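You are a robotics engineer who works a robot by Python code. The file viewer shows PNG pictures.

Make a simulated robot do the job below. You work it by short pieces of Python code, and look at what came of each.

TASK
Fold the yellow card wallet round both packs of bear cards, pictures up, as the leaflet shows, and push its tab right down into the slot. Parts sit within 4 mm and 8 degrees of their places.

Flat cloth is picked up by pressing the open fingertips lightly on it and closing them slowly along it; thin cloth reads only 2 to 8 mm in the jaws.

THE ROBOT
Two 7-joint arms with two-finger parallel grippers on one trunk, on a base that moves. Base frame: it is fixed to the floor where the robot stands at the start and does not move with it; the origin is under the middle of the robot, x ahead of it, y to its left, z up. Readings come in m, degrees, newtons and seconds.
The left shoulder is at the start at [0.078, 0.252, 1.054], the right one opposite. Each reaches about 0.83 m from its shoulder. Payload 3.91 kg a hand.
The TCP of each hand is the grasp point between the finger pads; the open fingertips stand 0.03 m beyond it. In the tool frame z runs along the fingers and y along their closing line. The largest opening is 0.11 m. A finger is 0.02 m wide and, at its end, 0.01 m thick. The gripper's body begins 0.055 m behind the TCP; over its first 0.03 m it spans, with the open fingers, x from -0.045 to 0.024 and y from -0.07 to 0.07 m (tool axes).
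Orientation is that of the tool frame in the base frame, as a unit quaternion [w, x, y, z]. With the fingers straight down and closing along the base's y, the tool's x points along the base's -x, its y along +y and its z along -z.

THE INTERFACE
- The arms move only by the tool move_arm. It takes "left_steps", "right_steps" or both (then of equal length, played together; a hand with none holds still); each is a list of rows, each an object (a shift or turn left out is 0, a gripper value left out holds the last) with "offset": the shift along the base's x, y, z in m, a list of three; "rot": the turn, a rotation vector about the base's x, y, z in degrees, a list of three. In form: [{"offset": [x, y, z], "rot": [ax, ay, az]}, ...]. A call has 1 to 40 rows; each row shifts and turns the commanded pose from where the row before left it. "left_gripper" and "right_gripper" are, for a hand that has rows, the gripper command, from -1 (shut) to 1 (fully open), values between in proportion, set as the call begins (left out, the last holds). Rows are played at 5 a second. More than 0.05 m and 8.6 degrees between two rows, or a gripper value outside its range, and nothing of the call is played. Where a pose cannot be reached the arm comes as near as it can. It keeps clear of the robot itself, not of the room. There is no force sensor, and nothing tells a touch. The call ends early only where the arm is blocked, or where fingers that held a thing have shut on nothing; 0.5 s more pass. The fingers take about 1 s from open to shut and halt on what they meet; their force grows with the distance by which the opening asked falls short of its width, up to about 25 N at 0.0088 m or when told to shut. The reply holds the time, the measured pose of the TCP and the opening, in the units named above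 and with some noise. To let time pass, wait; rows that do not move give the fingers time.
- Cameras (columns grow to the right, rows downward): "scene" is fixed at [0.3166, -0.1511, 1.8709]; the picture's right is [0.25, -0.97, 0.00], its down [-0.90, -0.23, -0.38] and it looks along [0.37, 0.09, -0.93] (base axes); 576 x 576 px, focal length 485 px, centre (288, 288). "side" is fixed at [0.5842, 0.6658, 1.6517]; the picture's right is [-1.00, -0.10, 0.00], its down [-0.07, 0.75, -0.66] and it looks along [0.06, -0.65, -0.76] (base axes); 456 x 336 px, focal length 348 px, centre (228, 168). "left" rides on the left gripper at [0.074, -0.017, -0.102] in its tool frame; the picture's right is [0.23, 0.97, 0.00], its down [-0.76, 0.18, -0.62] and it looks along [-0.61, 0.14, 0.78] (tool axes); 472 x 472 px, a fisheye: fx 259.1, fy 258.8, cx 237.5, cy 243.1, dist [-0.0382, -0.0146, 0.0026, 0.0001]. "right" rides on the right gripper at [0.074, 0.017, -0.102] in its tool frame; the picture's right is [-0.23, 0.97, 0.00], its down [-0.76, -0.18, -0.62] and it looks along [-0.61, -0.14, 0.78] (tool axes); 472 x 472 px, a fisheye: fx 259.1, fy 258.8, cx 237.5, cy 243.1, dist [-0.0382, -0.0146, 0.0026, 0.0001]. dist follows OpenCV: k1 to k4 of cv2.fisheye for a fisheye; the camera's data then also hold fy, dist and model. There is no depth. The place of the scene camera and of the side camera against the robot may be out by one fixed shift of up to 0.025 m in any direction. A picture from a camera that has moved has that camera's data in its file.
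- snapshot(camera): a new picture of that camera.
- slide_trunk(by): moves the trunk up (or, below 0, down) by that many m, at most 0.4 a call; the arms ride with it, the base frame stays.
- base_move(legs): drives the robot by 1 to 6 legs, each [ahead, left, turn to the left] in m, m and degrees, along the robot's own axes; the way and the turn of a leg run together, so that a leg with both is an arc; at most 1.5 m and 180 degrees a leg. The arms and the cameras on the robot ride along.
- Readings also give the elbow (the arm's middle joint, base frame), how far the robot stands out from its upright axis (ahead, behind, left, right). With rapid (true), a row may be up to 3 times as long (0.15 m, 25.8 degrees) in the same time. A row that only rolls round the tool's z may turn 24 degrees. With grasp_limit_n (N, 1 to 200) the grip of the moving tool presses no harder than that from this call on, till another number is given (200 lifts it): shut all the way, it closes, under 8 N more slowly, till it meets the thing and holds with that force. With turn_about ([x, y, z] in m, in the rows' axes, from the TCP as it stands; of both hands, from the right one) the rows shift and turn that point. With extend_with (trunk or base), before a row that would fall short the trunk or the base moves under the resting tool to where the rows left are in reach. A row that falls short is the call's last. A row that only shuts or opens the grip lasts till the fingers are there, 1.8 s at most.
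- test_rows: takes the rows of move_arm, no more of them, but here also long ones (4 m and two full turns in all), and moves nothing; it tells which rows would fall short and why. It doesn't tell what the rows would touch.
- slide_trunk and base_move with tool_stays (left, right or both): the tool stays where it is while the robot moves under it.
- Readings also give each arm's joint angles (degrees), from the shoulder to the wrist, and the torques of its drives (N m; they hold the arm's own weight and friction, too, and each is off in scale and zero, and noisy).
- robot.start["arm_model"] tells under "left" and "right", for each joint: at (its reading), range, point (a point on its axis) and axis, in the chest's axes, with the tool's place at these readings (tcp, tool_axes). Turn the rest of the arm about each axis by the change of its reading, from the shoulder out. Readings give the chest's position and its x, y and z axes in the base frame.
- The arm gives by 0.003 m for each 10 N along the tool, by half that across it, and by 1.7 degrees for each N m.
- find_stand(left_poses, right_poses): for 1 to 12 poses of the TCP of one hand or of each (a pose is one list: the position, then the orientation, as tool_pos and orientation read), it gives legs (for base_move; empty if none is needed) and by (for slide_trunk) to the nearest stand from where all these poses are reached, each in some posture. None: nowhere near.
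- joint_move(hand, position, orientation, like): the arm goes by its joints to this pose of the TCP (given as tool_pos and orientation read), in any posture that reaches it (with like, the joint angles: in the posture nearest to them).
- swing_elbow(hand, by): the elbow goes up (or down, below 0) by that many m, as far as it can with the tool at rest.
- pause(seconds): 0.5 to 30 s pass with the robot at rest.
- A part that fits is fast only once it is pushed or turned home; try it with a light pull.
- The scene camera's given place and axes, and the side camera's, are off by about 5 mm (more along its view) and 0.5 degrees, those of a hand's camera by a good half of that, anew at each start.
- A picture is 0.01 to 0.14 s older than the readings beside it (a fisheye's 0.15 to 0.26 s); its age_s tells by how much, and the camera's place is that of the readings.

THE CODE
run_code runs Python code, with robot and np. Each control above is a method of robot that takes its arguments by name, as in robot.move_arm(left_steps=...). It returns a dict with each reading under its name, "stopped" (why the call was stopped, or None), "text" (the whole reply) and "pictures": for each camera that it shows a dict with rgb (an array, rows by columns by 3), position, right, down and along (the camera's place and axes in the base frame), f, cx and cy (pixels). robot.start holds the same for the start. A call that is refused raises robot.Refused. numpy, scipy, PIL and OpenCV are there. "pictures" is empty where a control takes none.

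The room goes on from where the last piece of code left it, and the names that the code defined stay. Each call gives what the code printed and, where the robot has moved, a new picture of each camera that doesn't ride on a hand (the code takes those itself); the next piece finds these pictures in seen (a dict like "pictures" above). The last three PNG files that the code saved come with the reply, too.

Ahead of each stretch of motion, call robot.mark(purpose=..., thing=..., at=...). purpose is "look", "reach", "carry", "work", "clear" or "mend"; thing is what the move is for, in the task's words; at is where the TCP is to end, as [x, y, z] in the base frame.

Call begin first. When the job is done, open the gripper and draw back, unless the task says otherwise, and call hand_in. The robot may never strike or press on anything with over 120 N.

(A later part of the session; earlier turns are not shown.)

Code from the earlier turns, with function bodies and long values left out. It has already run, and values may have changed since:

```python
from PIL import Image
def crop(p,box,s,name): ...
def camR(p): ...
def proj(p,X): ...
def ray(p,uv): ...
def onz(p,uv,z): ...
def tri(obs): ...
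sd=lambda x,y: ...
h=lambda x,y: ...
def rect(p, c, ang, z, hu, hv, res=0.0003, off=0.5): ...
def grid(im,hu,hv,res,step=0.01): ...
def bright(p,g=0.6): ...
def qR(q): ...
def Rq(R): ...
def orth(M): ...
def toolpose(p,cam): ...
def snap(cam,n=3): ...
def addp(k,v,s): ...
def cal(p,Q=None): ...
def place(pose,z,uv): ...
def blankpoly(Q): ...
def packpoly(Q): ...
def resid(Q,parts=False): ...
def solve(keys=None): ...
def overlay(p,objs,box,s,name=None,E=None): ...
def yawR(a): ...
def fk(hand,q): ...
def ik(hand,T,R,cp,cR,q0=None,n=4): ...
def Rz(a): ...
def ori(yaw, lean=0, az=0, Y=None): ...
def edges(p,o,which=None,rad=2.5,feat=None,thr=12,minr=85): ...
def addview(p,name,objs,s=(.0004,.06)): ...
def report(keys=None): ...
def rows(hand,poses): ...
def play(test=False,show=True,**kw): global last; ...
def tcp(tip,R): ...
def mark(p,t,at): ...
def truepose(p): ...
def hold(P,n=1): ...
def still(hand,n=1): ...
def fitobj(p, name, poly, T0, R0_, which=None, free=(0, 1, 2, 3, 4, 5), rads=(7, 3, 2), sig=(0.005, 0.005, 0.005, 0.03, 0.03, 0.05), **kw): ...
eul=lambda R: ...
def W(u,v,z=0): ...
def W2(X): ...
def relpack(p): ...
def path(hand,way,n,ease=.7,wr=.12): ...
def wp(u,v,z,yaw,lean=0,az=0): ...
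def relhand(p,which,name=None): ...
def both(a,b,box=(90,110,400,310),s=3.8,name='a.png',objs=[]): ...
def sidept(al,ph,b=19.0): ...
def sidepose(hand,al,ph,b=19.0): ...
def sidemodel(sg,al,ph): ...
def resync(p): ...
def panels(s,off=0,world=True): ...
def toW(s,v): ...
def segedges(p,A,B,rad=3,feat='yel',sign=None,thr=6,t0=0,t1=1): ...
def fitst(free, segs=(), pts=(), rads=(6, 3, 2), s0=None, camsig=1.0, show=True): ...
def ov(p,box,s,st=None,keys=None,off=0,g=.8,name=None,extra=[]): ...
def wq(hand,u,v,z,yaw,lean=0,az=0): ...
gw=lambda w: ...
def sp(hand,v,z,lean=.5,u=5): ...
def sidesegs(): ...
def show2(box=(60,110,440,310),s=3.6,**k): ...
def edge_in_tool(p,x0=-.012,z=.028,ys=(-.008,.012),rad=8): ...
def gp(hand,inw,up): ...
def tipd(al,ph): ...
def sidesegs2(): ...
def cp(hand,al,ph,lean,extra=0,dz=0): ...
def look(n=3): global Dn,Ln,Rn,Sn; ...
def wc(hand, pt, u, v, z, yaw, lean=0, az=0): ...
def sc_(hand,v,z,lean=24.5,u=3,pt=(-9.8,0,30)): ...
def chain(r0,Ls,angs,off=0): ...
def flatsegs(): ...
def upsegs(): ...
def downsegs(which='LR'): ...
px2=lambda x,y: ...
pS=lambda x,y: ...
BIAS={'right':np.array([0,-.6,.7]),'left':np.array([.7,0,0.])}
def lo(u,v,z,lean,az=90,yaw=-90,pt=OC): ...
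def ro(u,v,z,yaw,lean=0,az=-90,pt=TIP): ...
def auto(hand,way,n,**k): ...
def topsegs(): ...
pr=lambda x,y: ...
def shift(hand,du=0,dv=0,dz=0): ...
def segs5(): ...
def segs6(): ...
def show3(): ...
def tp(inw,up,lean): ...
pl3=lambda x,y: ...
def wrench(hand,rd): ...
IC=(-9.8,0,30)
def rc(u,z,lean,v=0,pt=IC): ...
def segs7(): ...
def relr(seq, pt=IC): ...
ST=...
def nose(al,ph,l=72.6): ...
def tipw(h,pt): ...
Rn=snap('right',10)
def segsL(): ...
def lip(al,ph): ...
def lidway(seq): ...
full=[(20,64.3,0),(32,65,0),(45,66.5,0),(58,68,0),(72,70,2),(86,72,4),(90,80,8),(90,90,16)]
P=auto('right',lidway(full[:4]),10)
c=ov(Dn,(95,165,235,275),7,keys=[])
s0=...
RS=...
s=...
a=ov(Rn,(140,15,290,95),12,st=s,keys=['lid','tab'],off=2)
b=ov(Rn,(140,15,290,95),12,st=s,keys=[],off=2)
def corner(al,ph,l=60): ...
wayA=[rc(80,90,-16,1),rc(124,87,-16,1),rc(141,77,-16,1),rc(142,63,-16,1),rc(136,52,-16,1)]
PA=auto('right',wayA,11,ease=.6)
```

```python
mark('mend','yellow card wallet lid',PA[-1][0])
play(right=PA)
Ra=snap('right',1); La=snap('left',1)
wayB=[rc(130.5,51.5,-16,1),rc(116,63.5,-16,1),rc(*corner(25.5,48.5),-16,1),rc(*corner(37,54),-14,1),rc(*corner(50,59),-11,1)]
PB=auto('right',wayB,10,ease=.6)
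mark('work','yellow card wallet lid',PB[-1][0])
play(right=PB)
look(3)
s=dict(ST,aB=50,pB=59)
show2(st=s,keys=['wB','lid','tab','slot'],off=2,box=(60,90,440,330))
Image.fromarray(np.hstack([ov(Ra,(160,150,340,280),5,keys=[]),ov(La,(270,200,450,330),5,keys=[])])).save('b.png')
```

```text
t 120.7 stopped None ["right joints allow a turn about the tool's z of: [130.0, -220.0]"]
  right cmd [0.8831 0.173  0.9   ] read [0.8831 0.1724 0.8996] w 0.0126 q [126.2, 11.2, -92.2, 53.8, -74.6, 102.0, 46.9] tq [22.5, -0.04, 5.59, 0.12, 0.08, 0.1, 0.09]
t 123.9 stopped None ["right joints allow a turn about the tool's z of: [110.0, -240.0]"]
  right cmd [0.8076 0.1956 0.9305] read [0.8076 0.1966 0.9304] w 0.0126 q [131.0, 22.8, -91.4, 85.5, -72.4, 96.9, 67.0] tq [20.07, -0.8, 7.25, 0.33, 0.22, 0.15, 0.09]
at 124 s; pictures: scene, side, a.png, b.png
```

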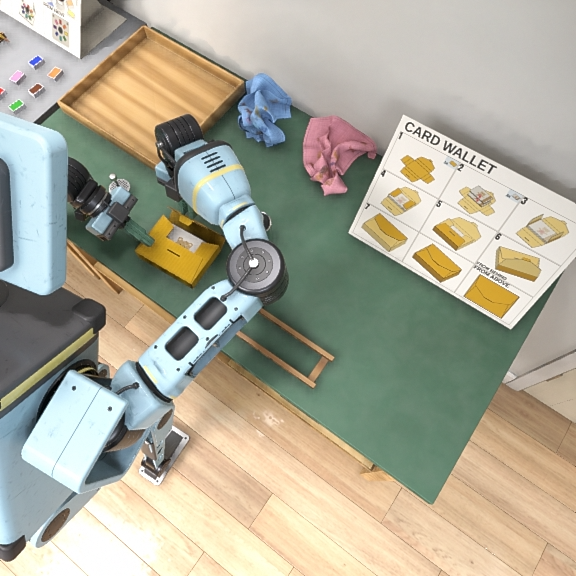

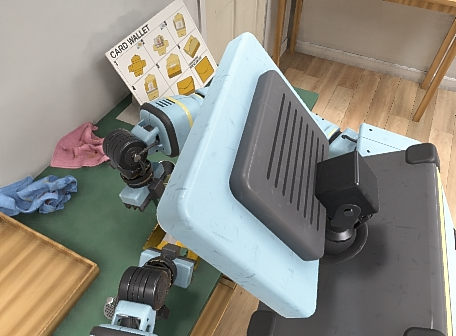

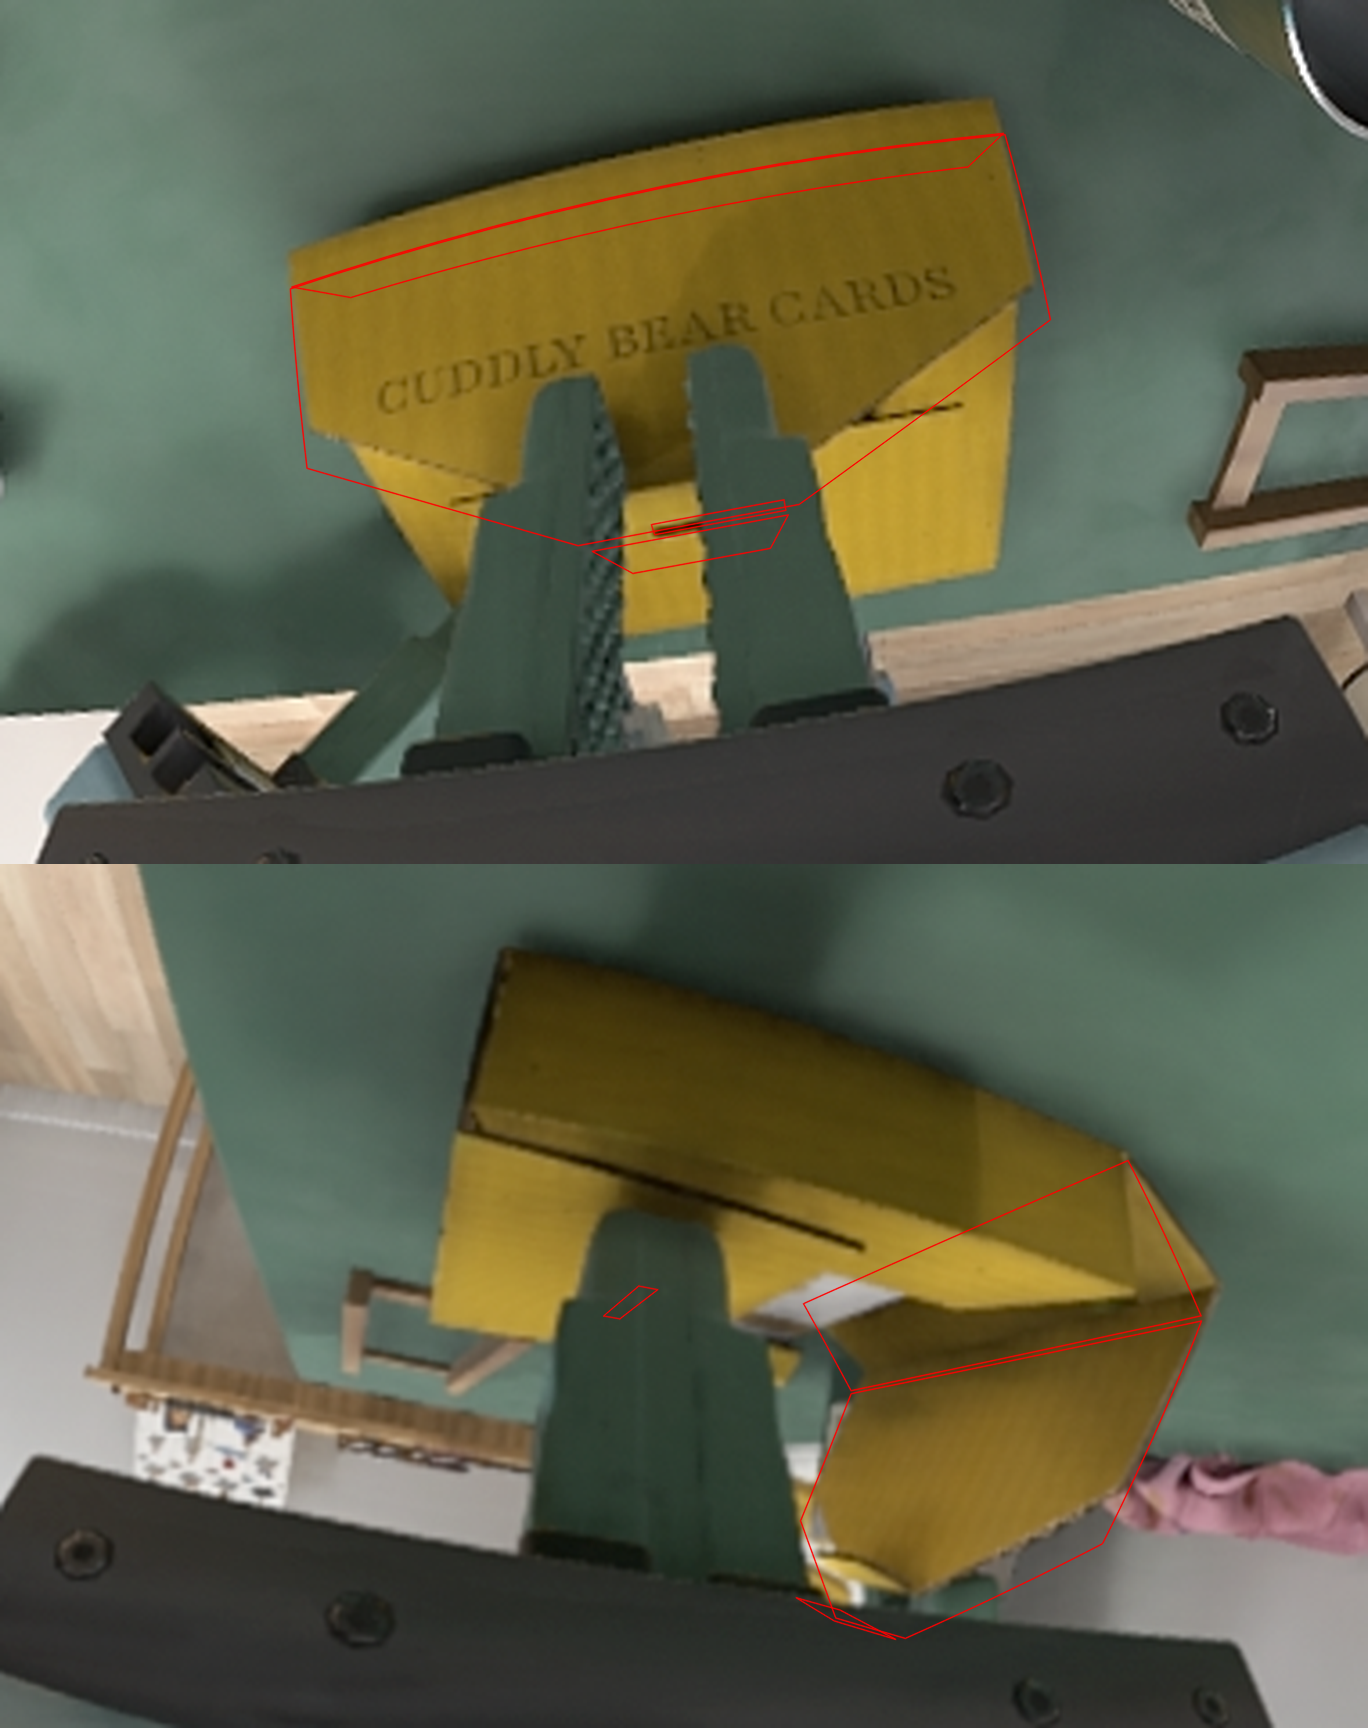

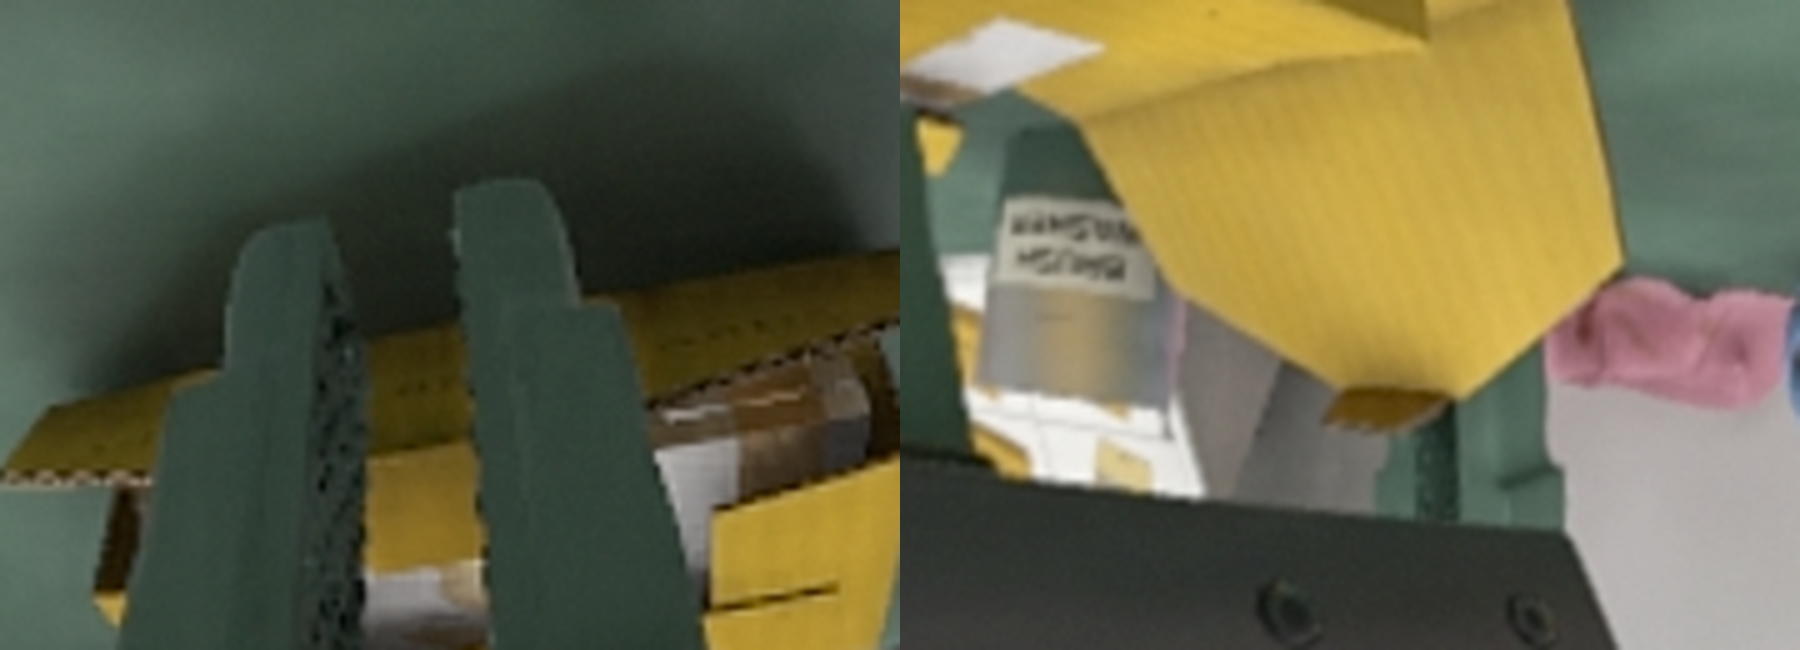

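```python
look(6)
def segsB(): return segsL()+[(Ln,'lid',0,0),(Ln,'lid',1,0),(Ln,'wB',0,0),(Rn,'lid',0,2),(Rn,'lid',4,2),(Rn,'lid',5,2),(Rn,'lid',1,2,dict(t0=.25,t1=.65)),(Rn,'lid',3,2,dict(t0=.35,t1=.85))]
s=fitst(['du','dv','yaw','aB','pB','aL','aF','pF'],segs=segsB(),s0=dict(ST,aB=38,pB=72),rads=(5,3,2))
def contact(s,pic=None):
    pic=pic or Rn; T,R=toolpose(pic,'right'); x=(W2(T+R@np.array(IC)/1000)*1000-pic['sh']-[s['du'],s['dv'],0])@Rz(s['yaw'])
    h=nose(s['aB'],s['pB'],0); th=np.radians(s['aB']+s['pB']); d=x[[0,2]]-h
    print('corner',x.round(1),'l',round(d@[np.cos(th),np.sin(th)],1),'n',round(d@[np.sin(th),-np.cos(th)],1),'nose',nose(s['aB'],s['pB']).round(1)); return x
contact(s)
show2(st=s,keys=['wB','lid','tab','slot'],off=2,box=(60,90,440,330))
Image.fromarray(np.hstack([ov(Rn,(200,175,290,250),10,keys=[]),ov(Ln,(270,250,360,325),10,keys=[])])).save('b.png')
```

```text
du=-5.5(1.1) dv=-4.3(1.1) yaw=-4.2(0.1) aB=35.6(1.2) pB=78.9(1.0) aL=107.8(20.0) aF=87.9(2.3) pF=93.5(2.2) | n 11 rms 0.88
   left shift [ 0.4  0.7 -1. ] tip in wallet [-23.7  52.3  36.7] bias [0.3 0.4 2.6]
   right shift [-0.4 -0.7  0. ] tip in wallet [67.6  1.8 79.9] bias [-0.7  1.   1.2]
corner [58.   1.8 81.8] l 68.7 n 3.1 nose [53.6 84. ]
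at 124 s; pictures: a.png, b.png
```

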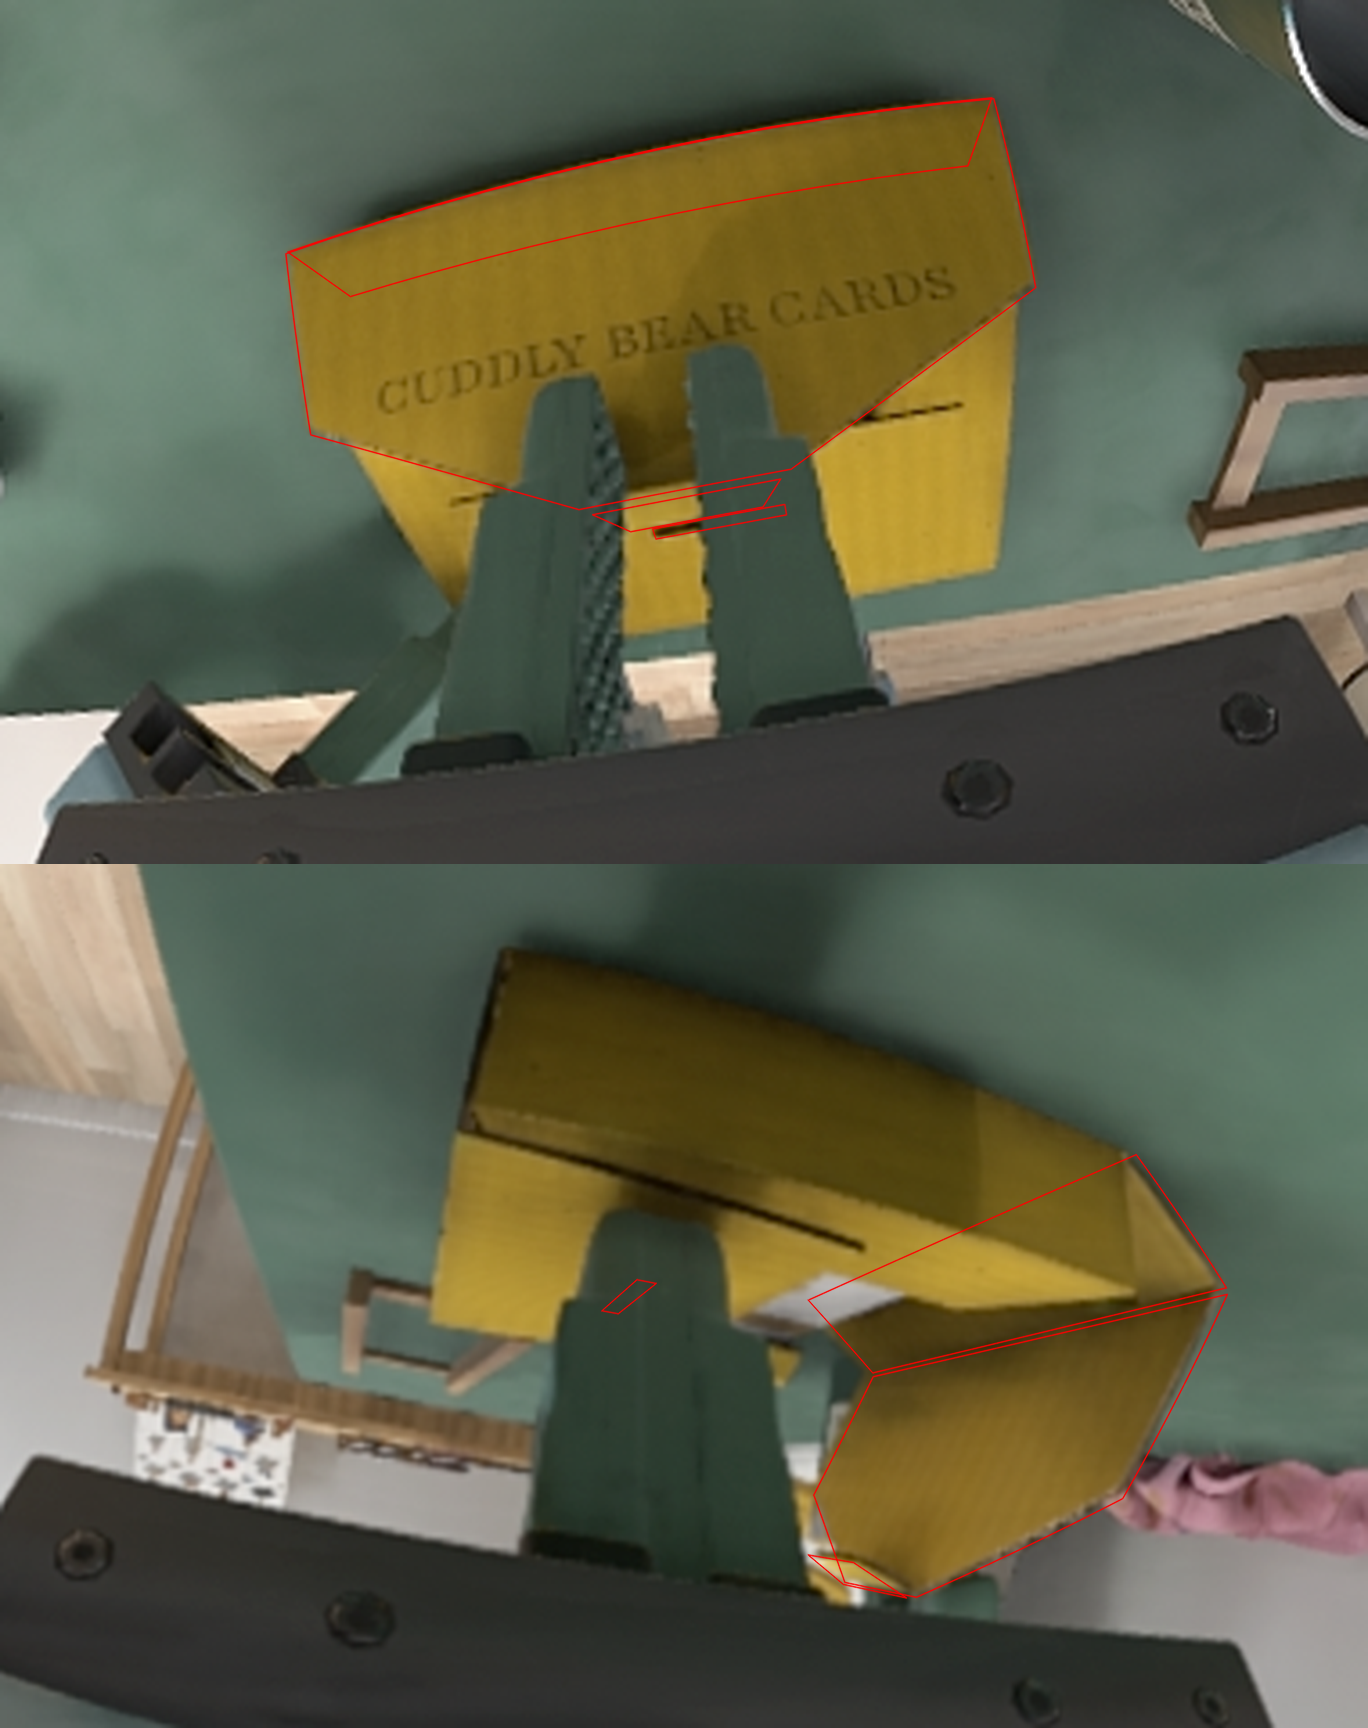

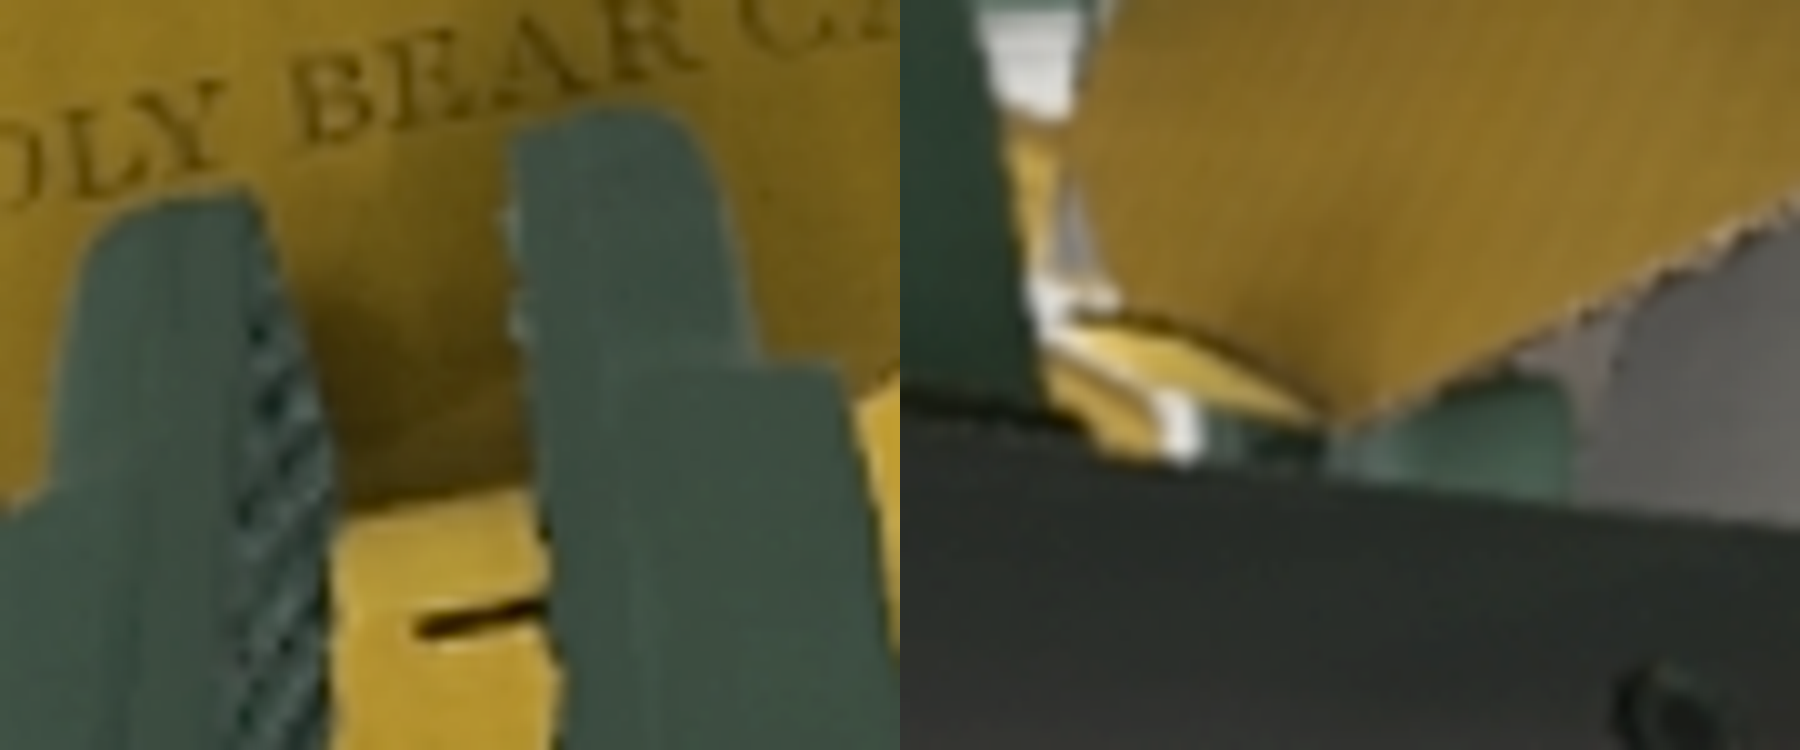

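```python
ST.update(aB=s['aB'],pB=s['pB'])
P=auto('right',[rc(72,64,-11,1),rc(83,45.5,-11,1)],6,ease=.7)
mark('work','yellow card wallet back wall',P[-1][0])
play(right=P)
look(3)
def segsB(): return [(Ln,'wL',3,2),(Ln,'fF',2,2),(Ln,'fF',3,2),(Ln,'lid',0,0),(Ln,'lid',1,0),(Ln,'wB',0,0),(Rn,'lid',0,2),(Rn,'lid',4,2),(Rn,'lid',5,2),(Rn,'lid',1,2,dict(t0=.25,t1=.6)),(Rn,'lid',3,2,dict(t0=.45,t1=.85))]
s=fitst(['du','dv','yaw','aB','pB','aF','pF'],segs=segsB(),s0=dict(ST,aB=24,pB=75),rads=(8,5,3,2)); contact(s)
show2(st=s,keys=['wB','lid','tab','slot'],off=2,box=(60,90,440,330))
```

```text
t 125.5 stopped None ["right joints allow a turn about the tool's z of: [110.0, -230.0]"]
  right cmd [0.8301 0.1888 0.895 ] read [0.8294 0.1891 0.8938] w 0.0126 q [127.6, 20.9, -93.0, 79.8, -75.6, 94.8, 62.4] tq [20.02, -0.8, 6.64, 0.8, 0.25, 0.18, 0.07]
du=-4.7(0.9) dv=-5.0(0.9) yaw=-4.3(0.1) aB=30.3(1.1) pB=69.9(1.0) aF=86.8(1.9) pF=94.7(1.7) | n 11 rms 0.99
   left shift [-0.1  0.3 -1.2] tip in wallet [-24.3  53.3  37. ] bias [0.7 0.8 2.8]
   right shift [ 0.1 -0.3 -2. ] tip in wallet [91.1  2.2 44.8] bias [0.2 0.5 1.7]
corner [81.5  2.2 46.7] l 31.5 n 1.7 nose [72.5 86.9]
at 125 s; pictures: scene, side, a.png
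```

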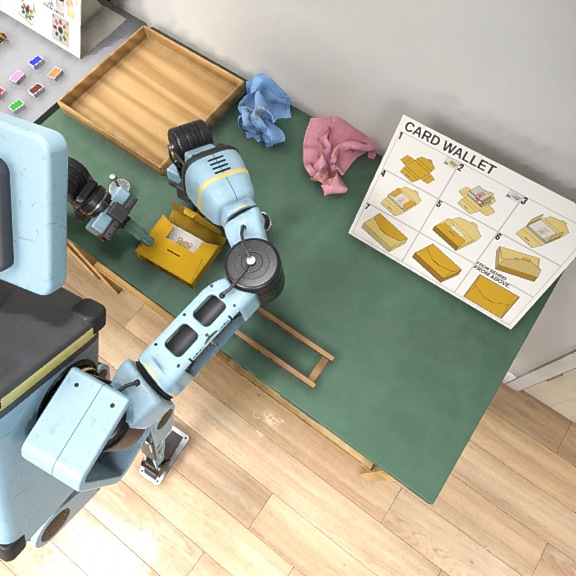

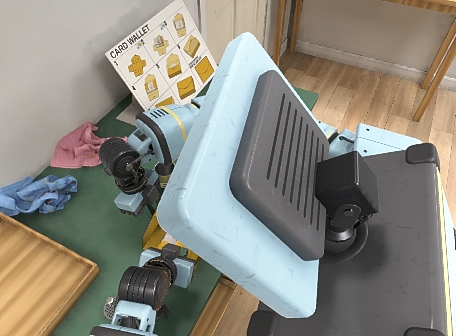

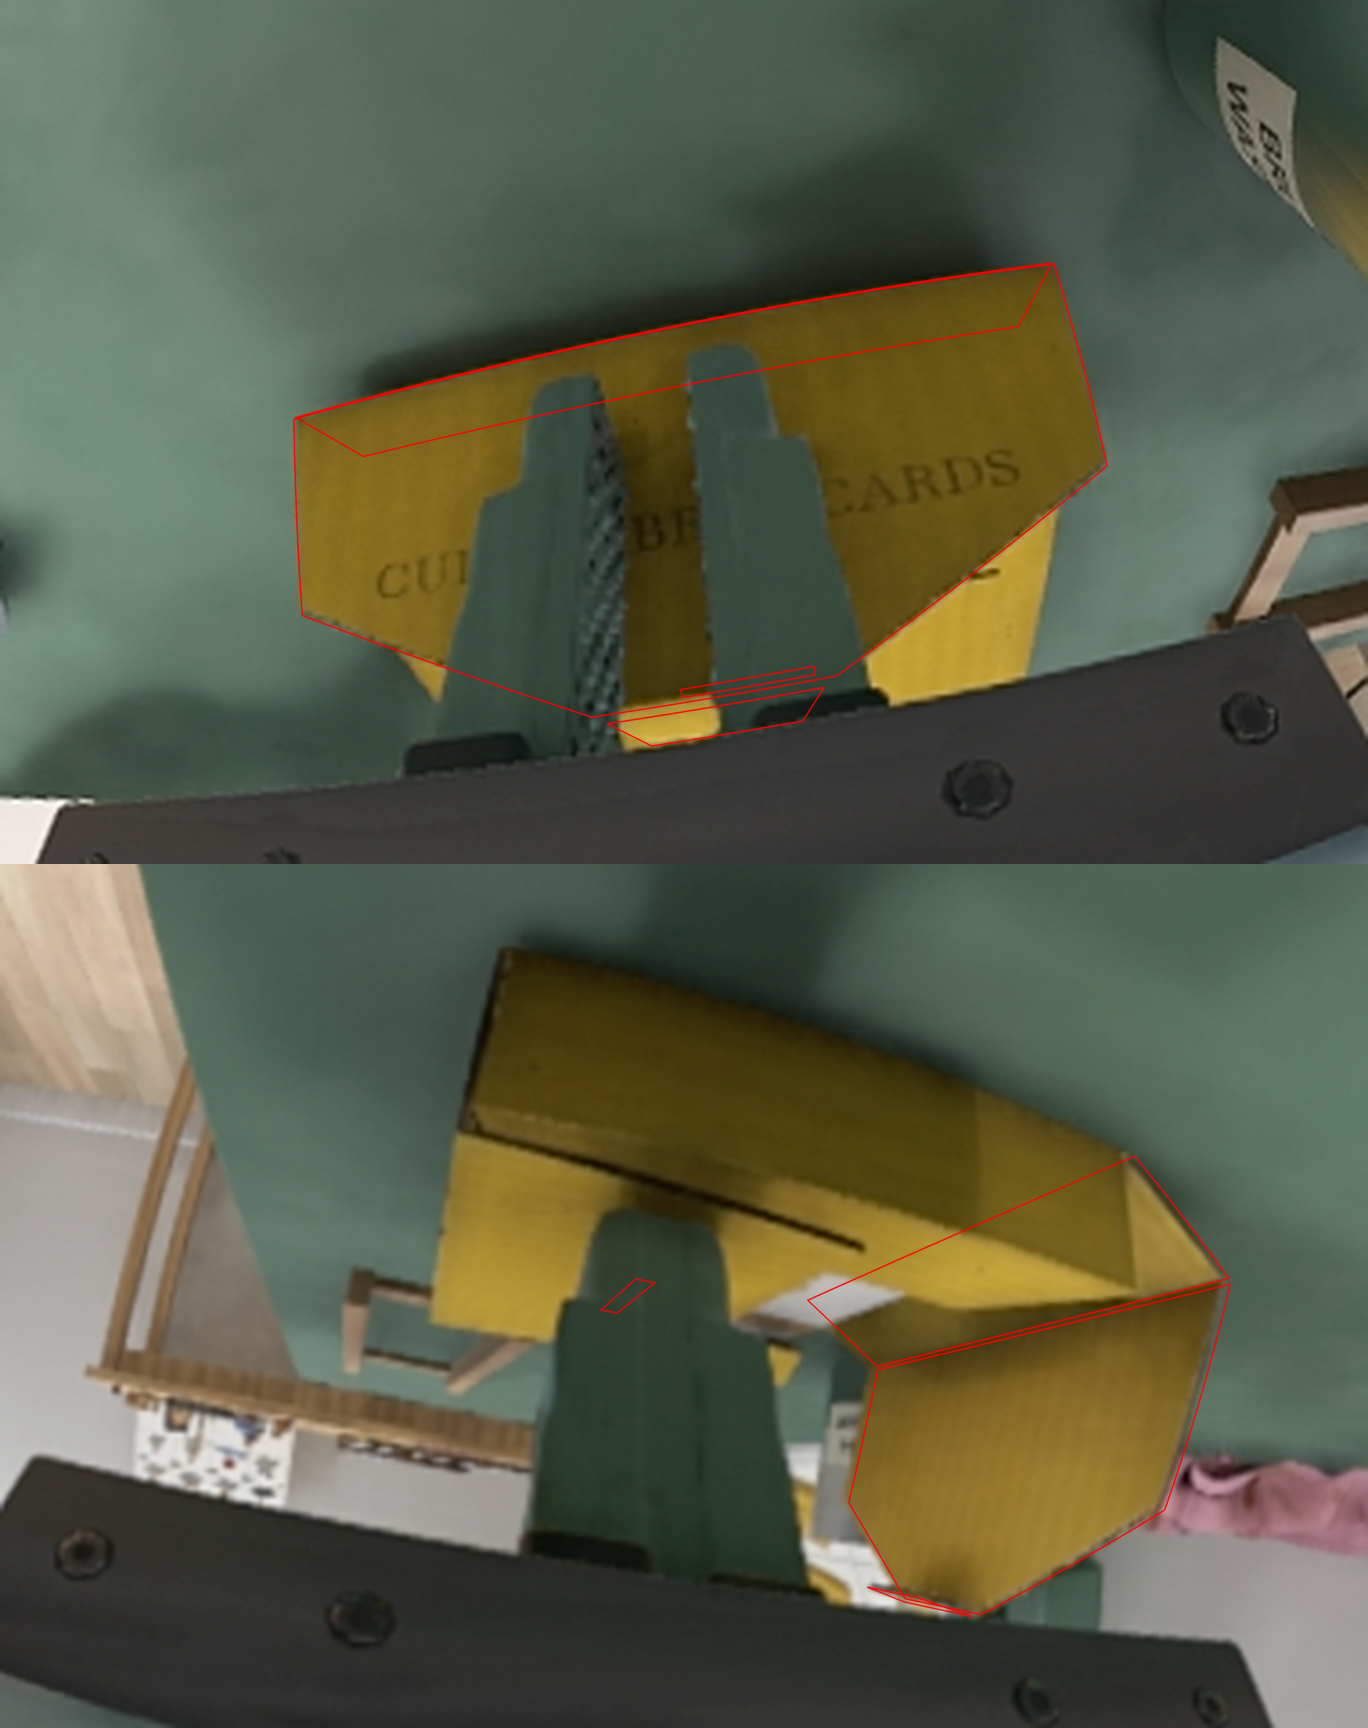

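```python
BIAS['right']=np.array([-.5,0,1.])
way=[rc(85.5,36,-11,1.5),rc(84.5,29.5,-11,1.5),rc(78.4,33,-10,1.3),rc(68.6,37.5,-8,1),rc(58,39,-5,.5),rc(46.5,38,-2,0)]
P=auto('right',way,11,ease=.6)
mark('work','yellow card wallet back wall',P[-1][0])
play(right=hold(P,1))
look(3)
s=dict(ST,aB=90,pB=60)
show2(st=s,keys=['wB','lid','tab','slot'],off=2,box=(60,90,440,330))
```

```text
t 127.9 stopped None ["right joints allow a turn about the tool's z of: [100.0, -240.0]"]
  right cmd [0.7909 0.1989 0.889 ] read [0.7914 0.1988 0.8904] w 0.0128 q [128.8, 26.8, -93.7, 98.3, -82.7, 88.7, 74.7] tq [17.35, 0.18, 5.8, 0.43, 0.07, 0.48, 0.06]
at 128 s; pictures: scene, side, a.png
```

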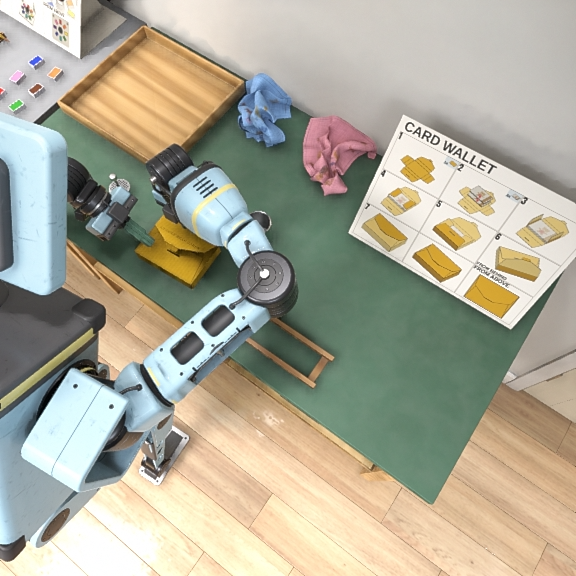

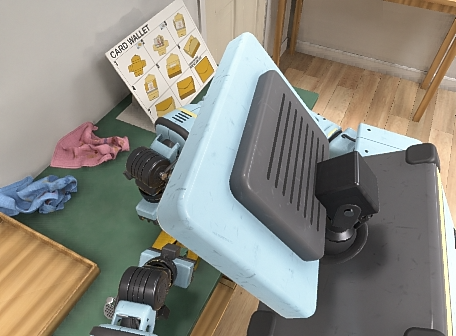

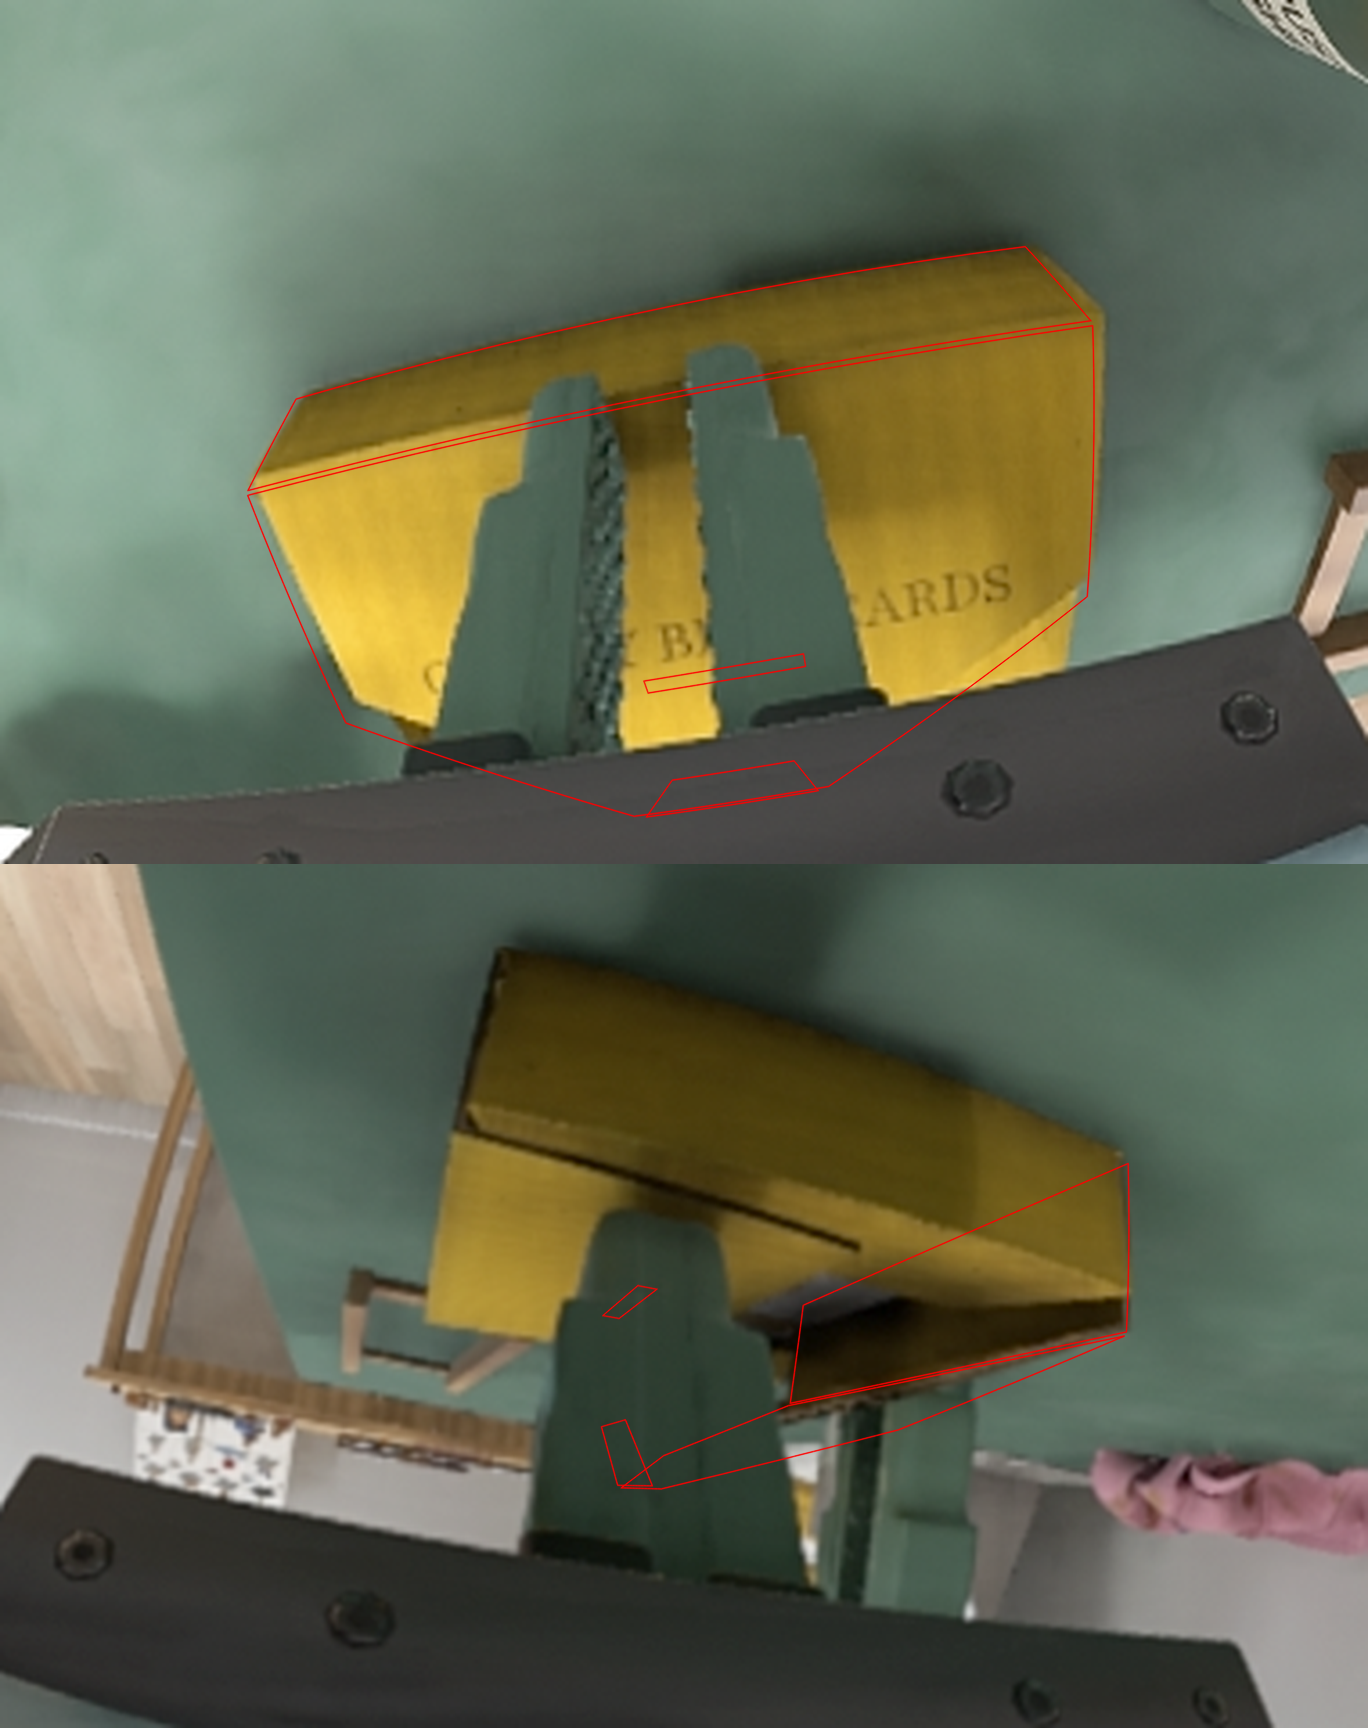

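```python
look(6)
def segsC(): return [(Ln,'wL',3,2),(Ln,'fF',2,2),(Ln,'fF',3,2),(Ln,'lid',0,2),(Ln,'wB',0,2),(Rn,'lid',0,2),(Rn,'lid',4,2),(Rn,'wB',3,2),(Rn,'wB',0,2),(Rn,'wB',2,2),(Rn,'lid',1,2,dict(t0=.03,t1=.25)),(Rn,'lid',3,2,dict(t0=.55,t1=.95))]
def tabtip(s):
    p=panels(s,1,False); t=p['tab'][1:3].mean(0); sl=panels(s,2,False)['slot'].mean(0); print('tab tip',t.round(1),'slot',sl.round(1),'theta',round(s['aB']+s['pB'],1)); return t,sl
s=fitst(['du','dv','yaw','aB','pB','aF','pF'],segs=segsC(),s0=dict(ST,aB=88,pB=70,du=-7),rads=(5,3,2)); contact(s); tabtip(s)
show2(st=s,keys=['wB','lid','tab','slot','fF'],off=2,box=(100,100,420,320),s=4.4)
a=ov(Sn,(125,205,235,295),8,keys=[]); c=ov(Sn,(125,205,235,295),8,st=s,keys=['lid','tab','slot'],off=2)
Image.fromarray(np.hstack([a,c])).save('b.png')
```

```text
du=-6.9(0.9) dv=-6.4(1.0) yaw=-4.5(0.1) aB=85.5(0.5) pB=69.2(0.5) aF=90.0(1.6) pF=91.4(1.5) | n 12 rms 0.55
   left shift [-0.4  0.5 -1.7] tip in wallet [-21.9  54.6  37.5] bias [1.3 0.6 3.3]
   right shift [ 0.4 -0.5 -0.6] tip in wallet [58.3  1.5 38.2] bias [ 1.  -0.4  1.5]
corner [48.5  1.5 38.5] l 13.2 n 1.5 nose [-5.9 62.5]
tab tip [-11.6   0.   49.5] slot [-15.3   0.   29.4] theta 154.7
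at 128 s; pictures: a.png, b.png
```

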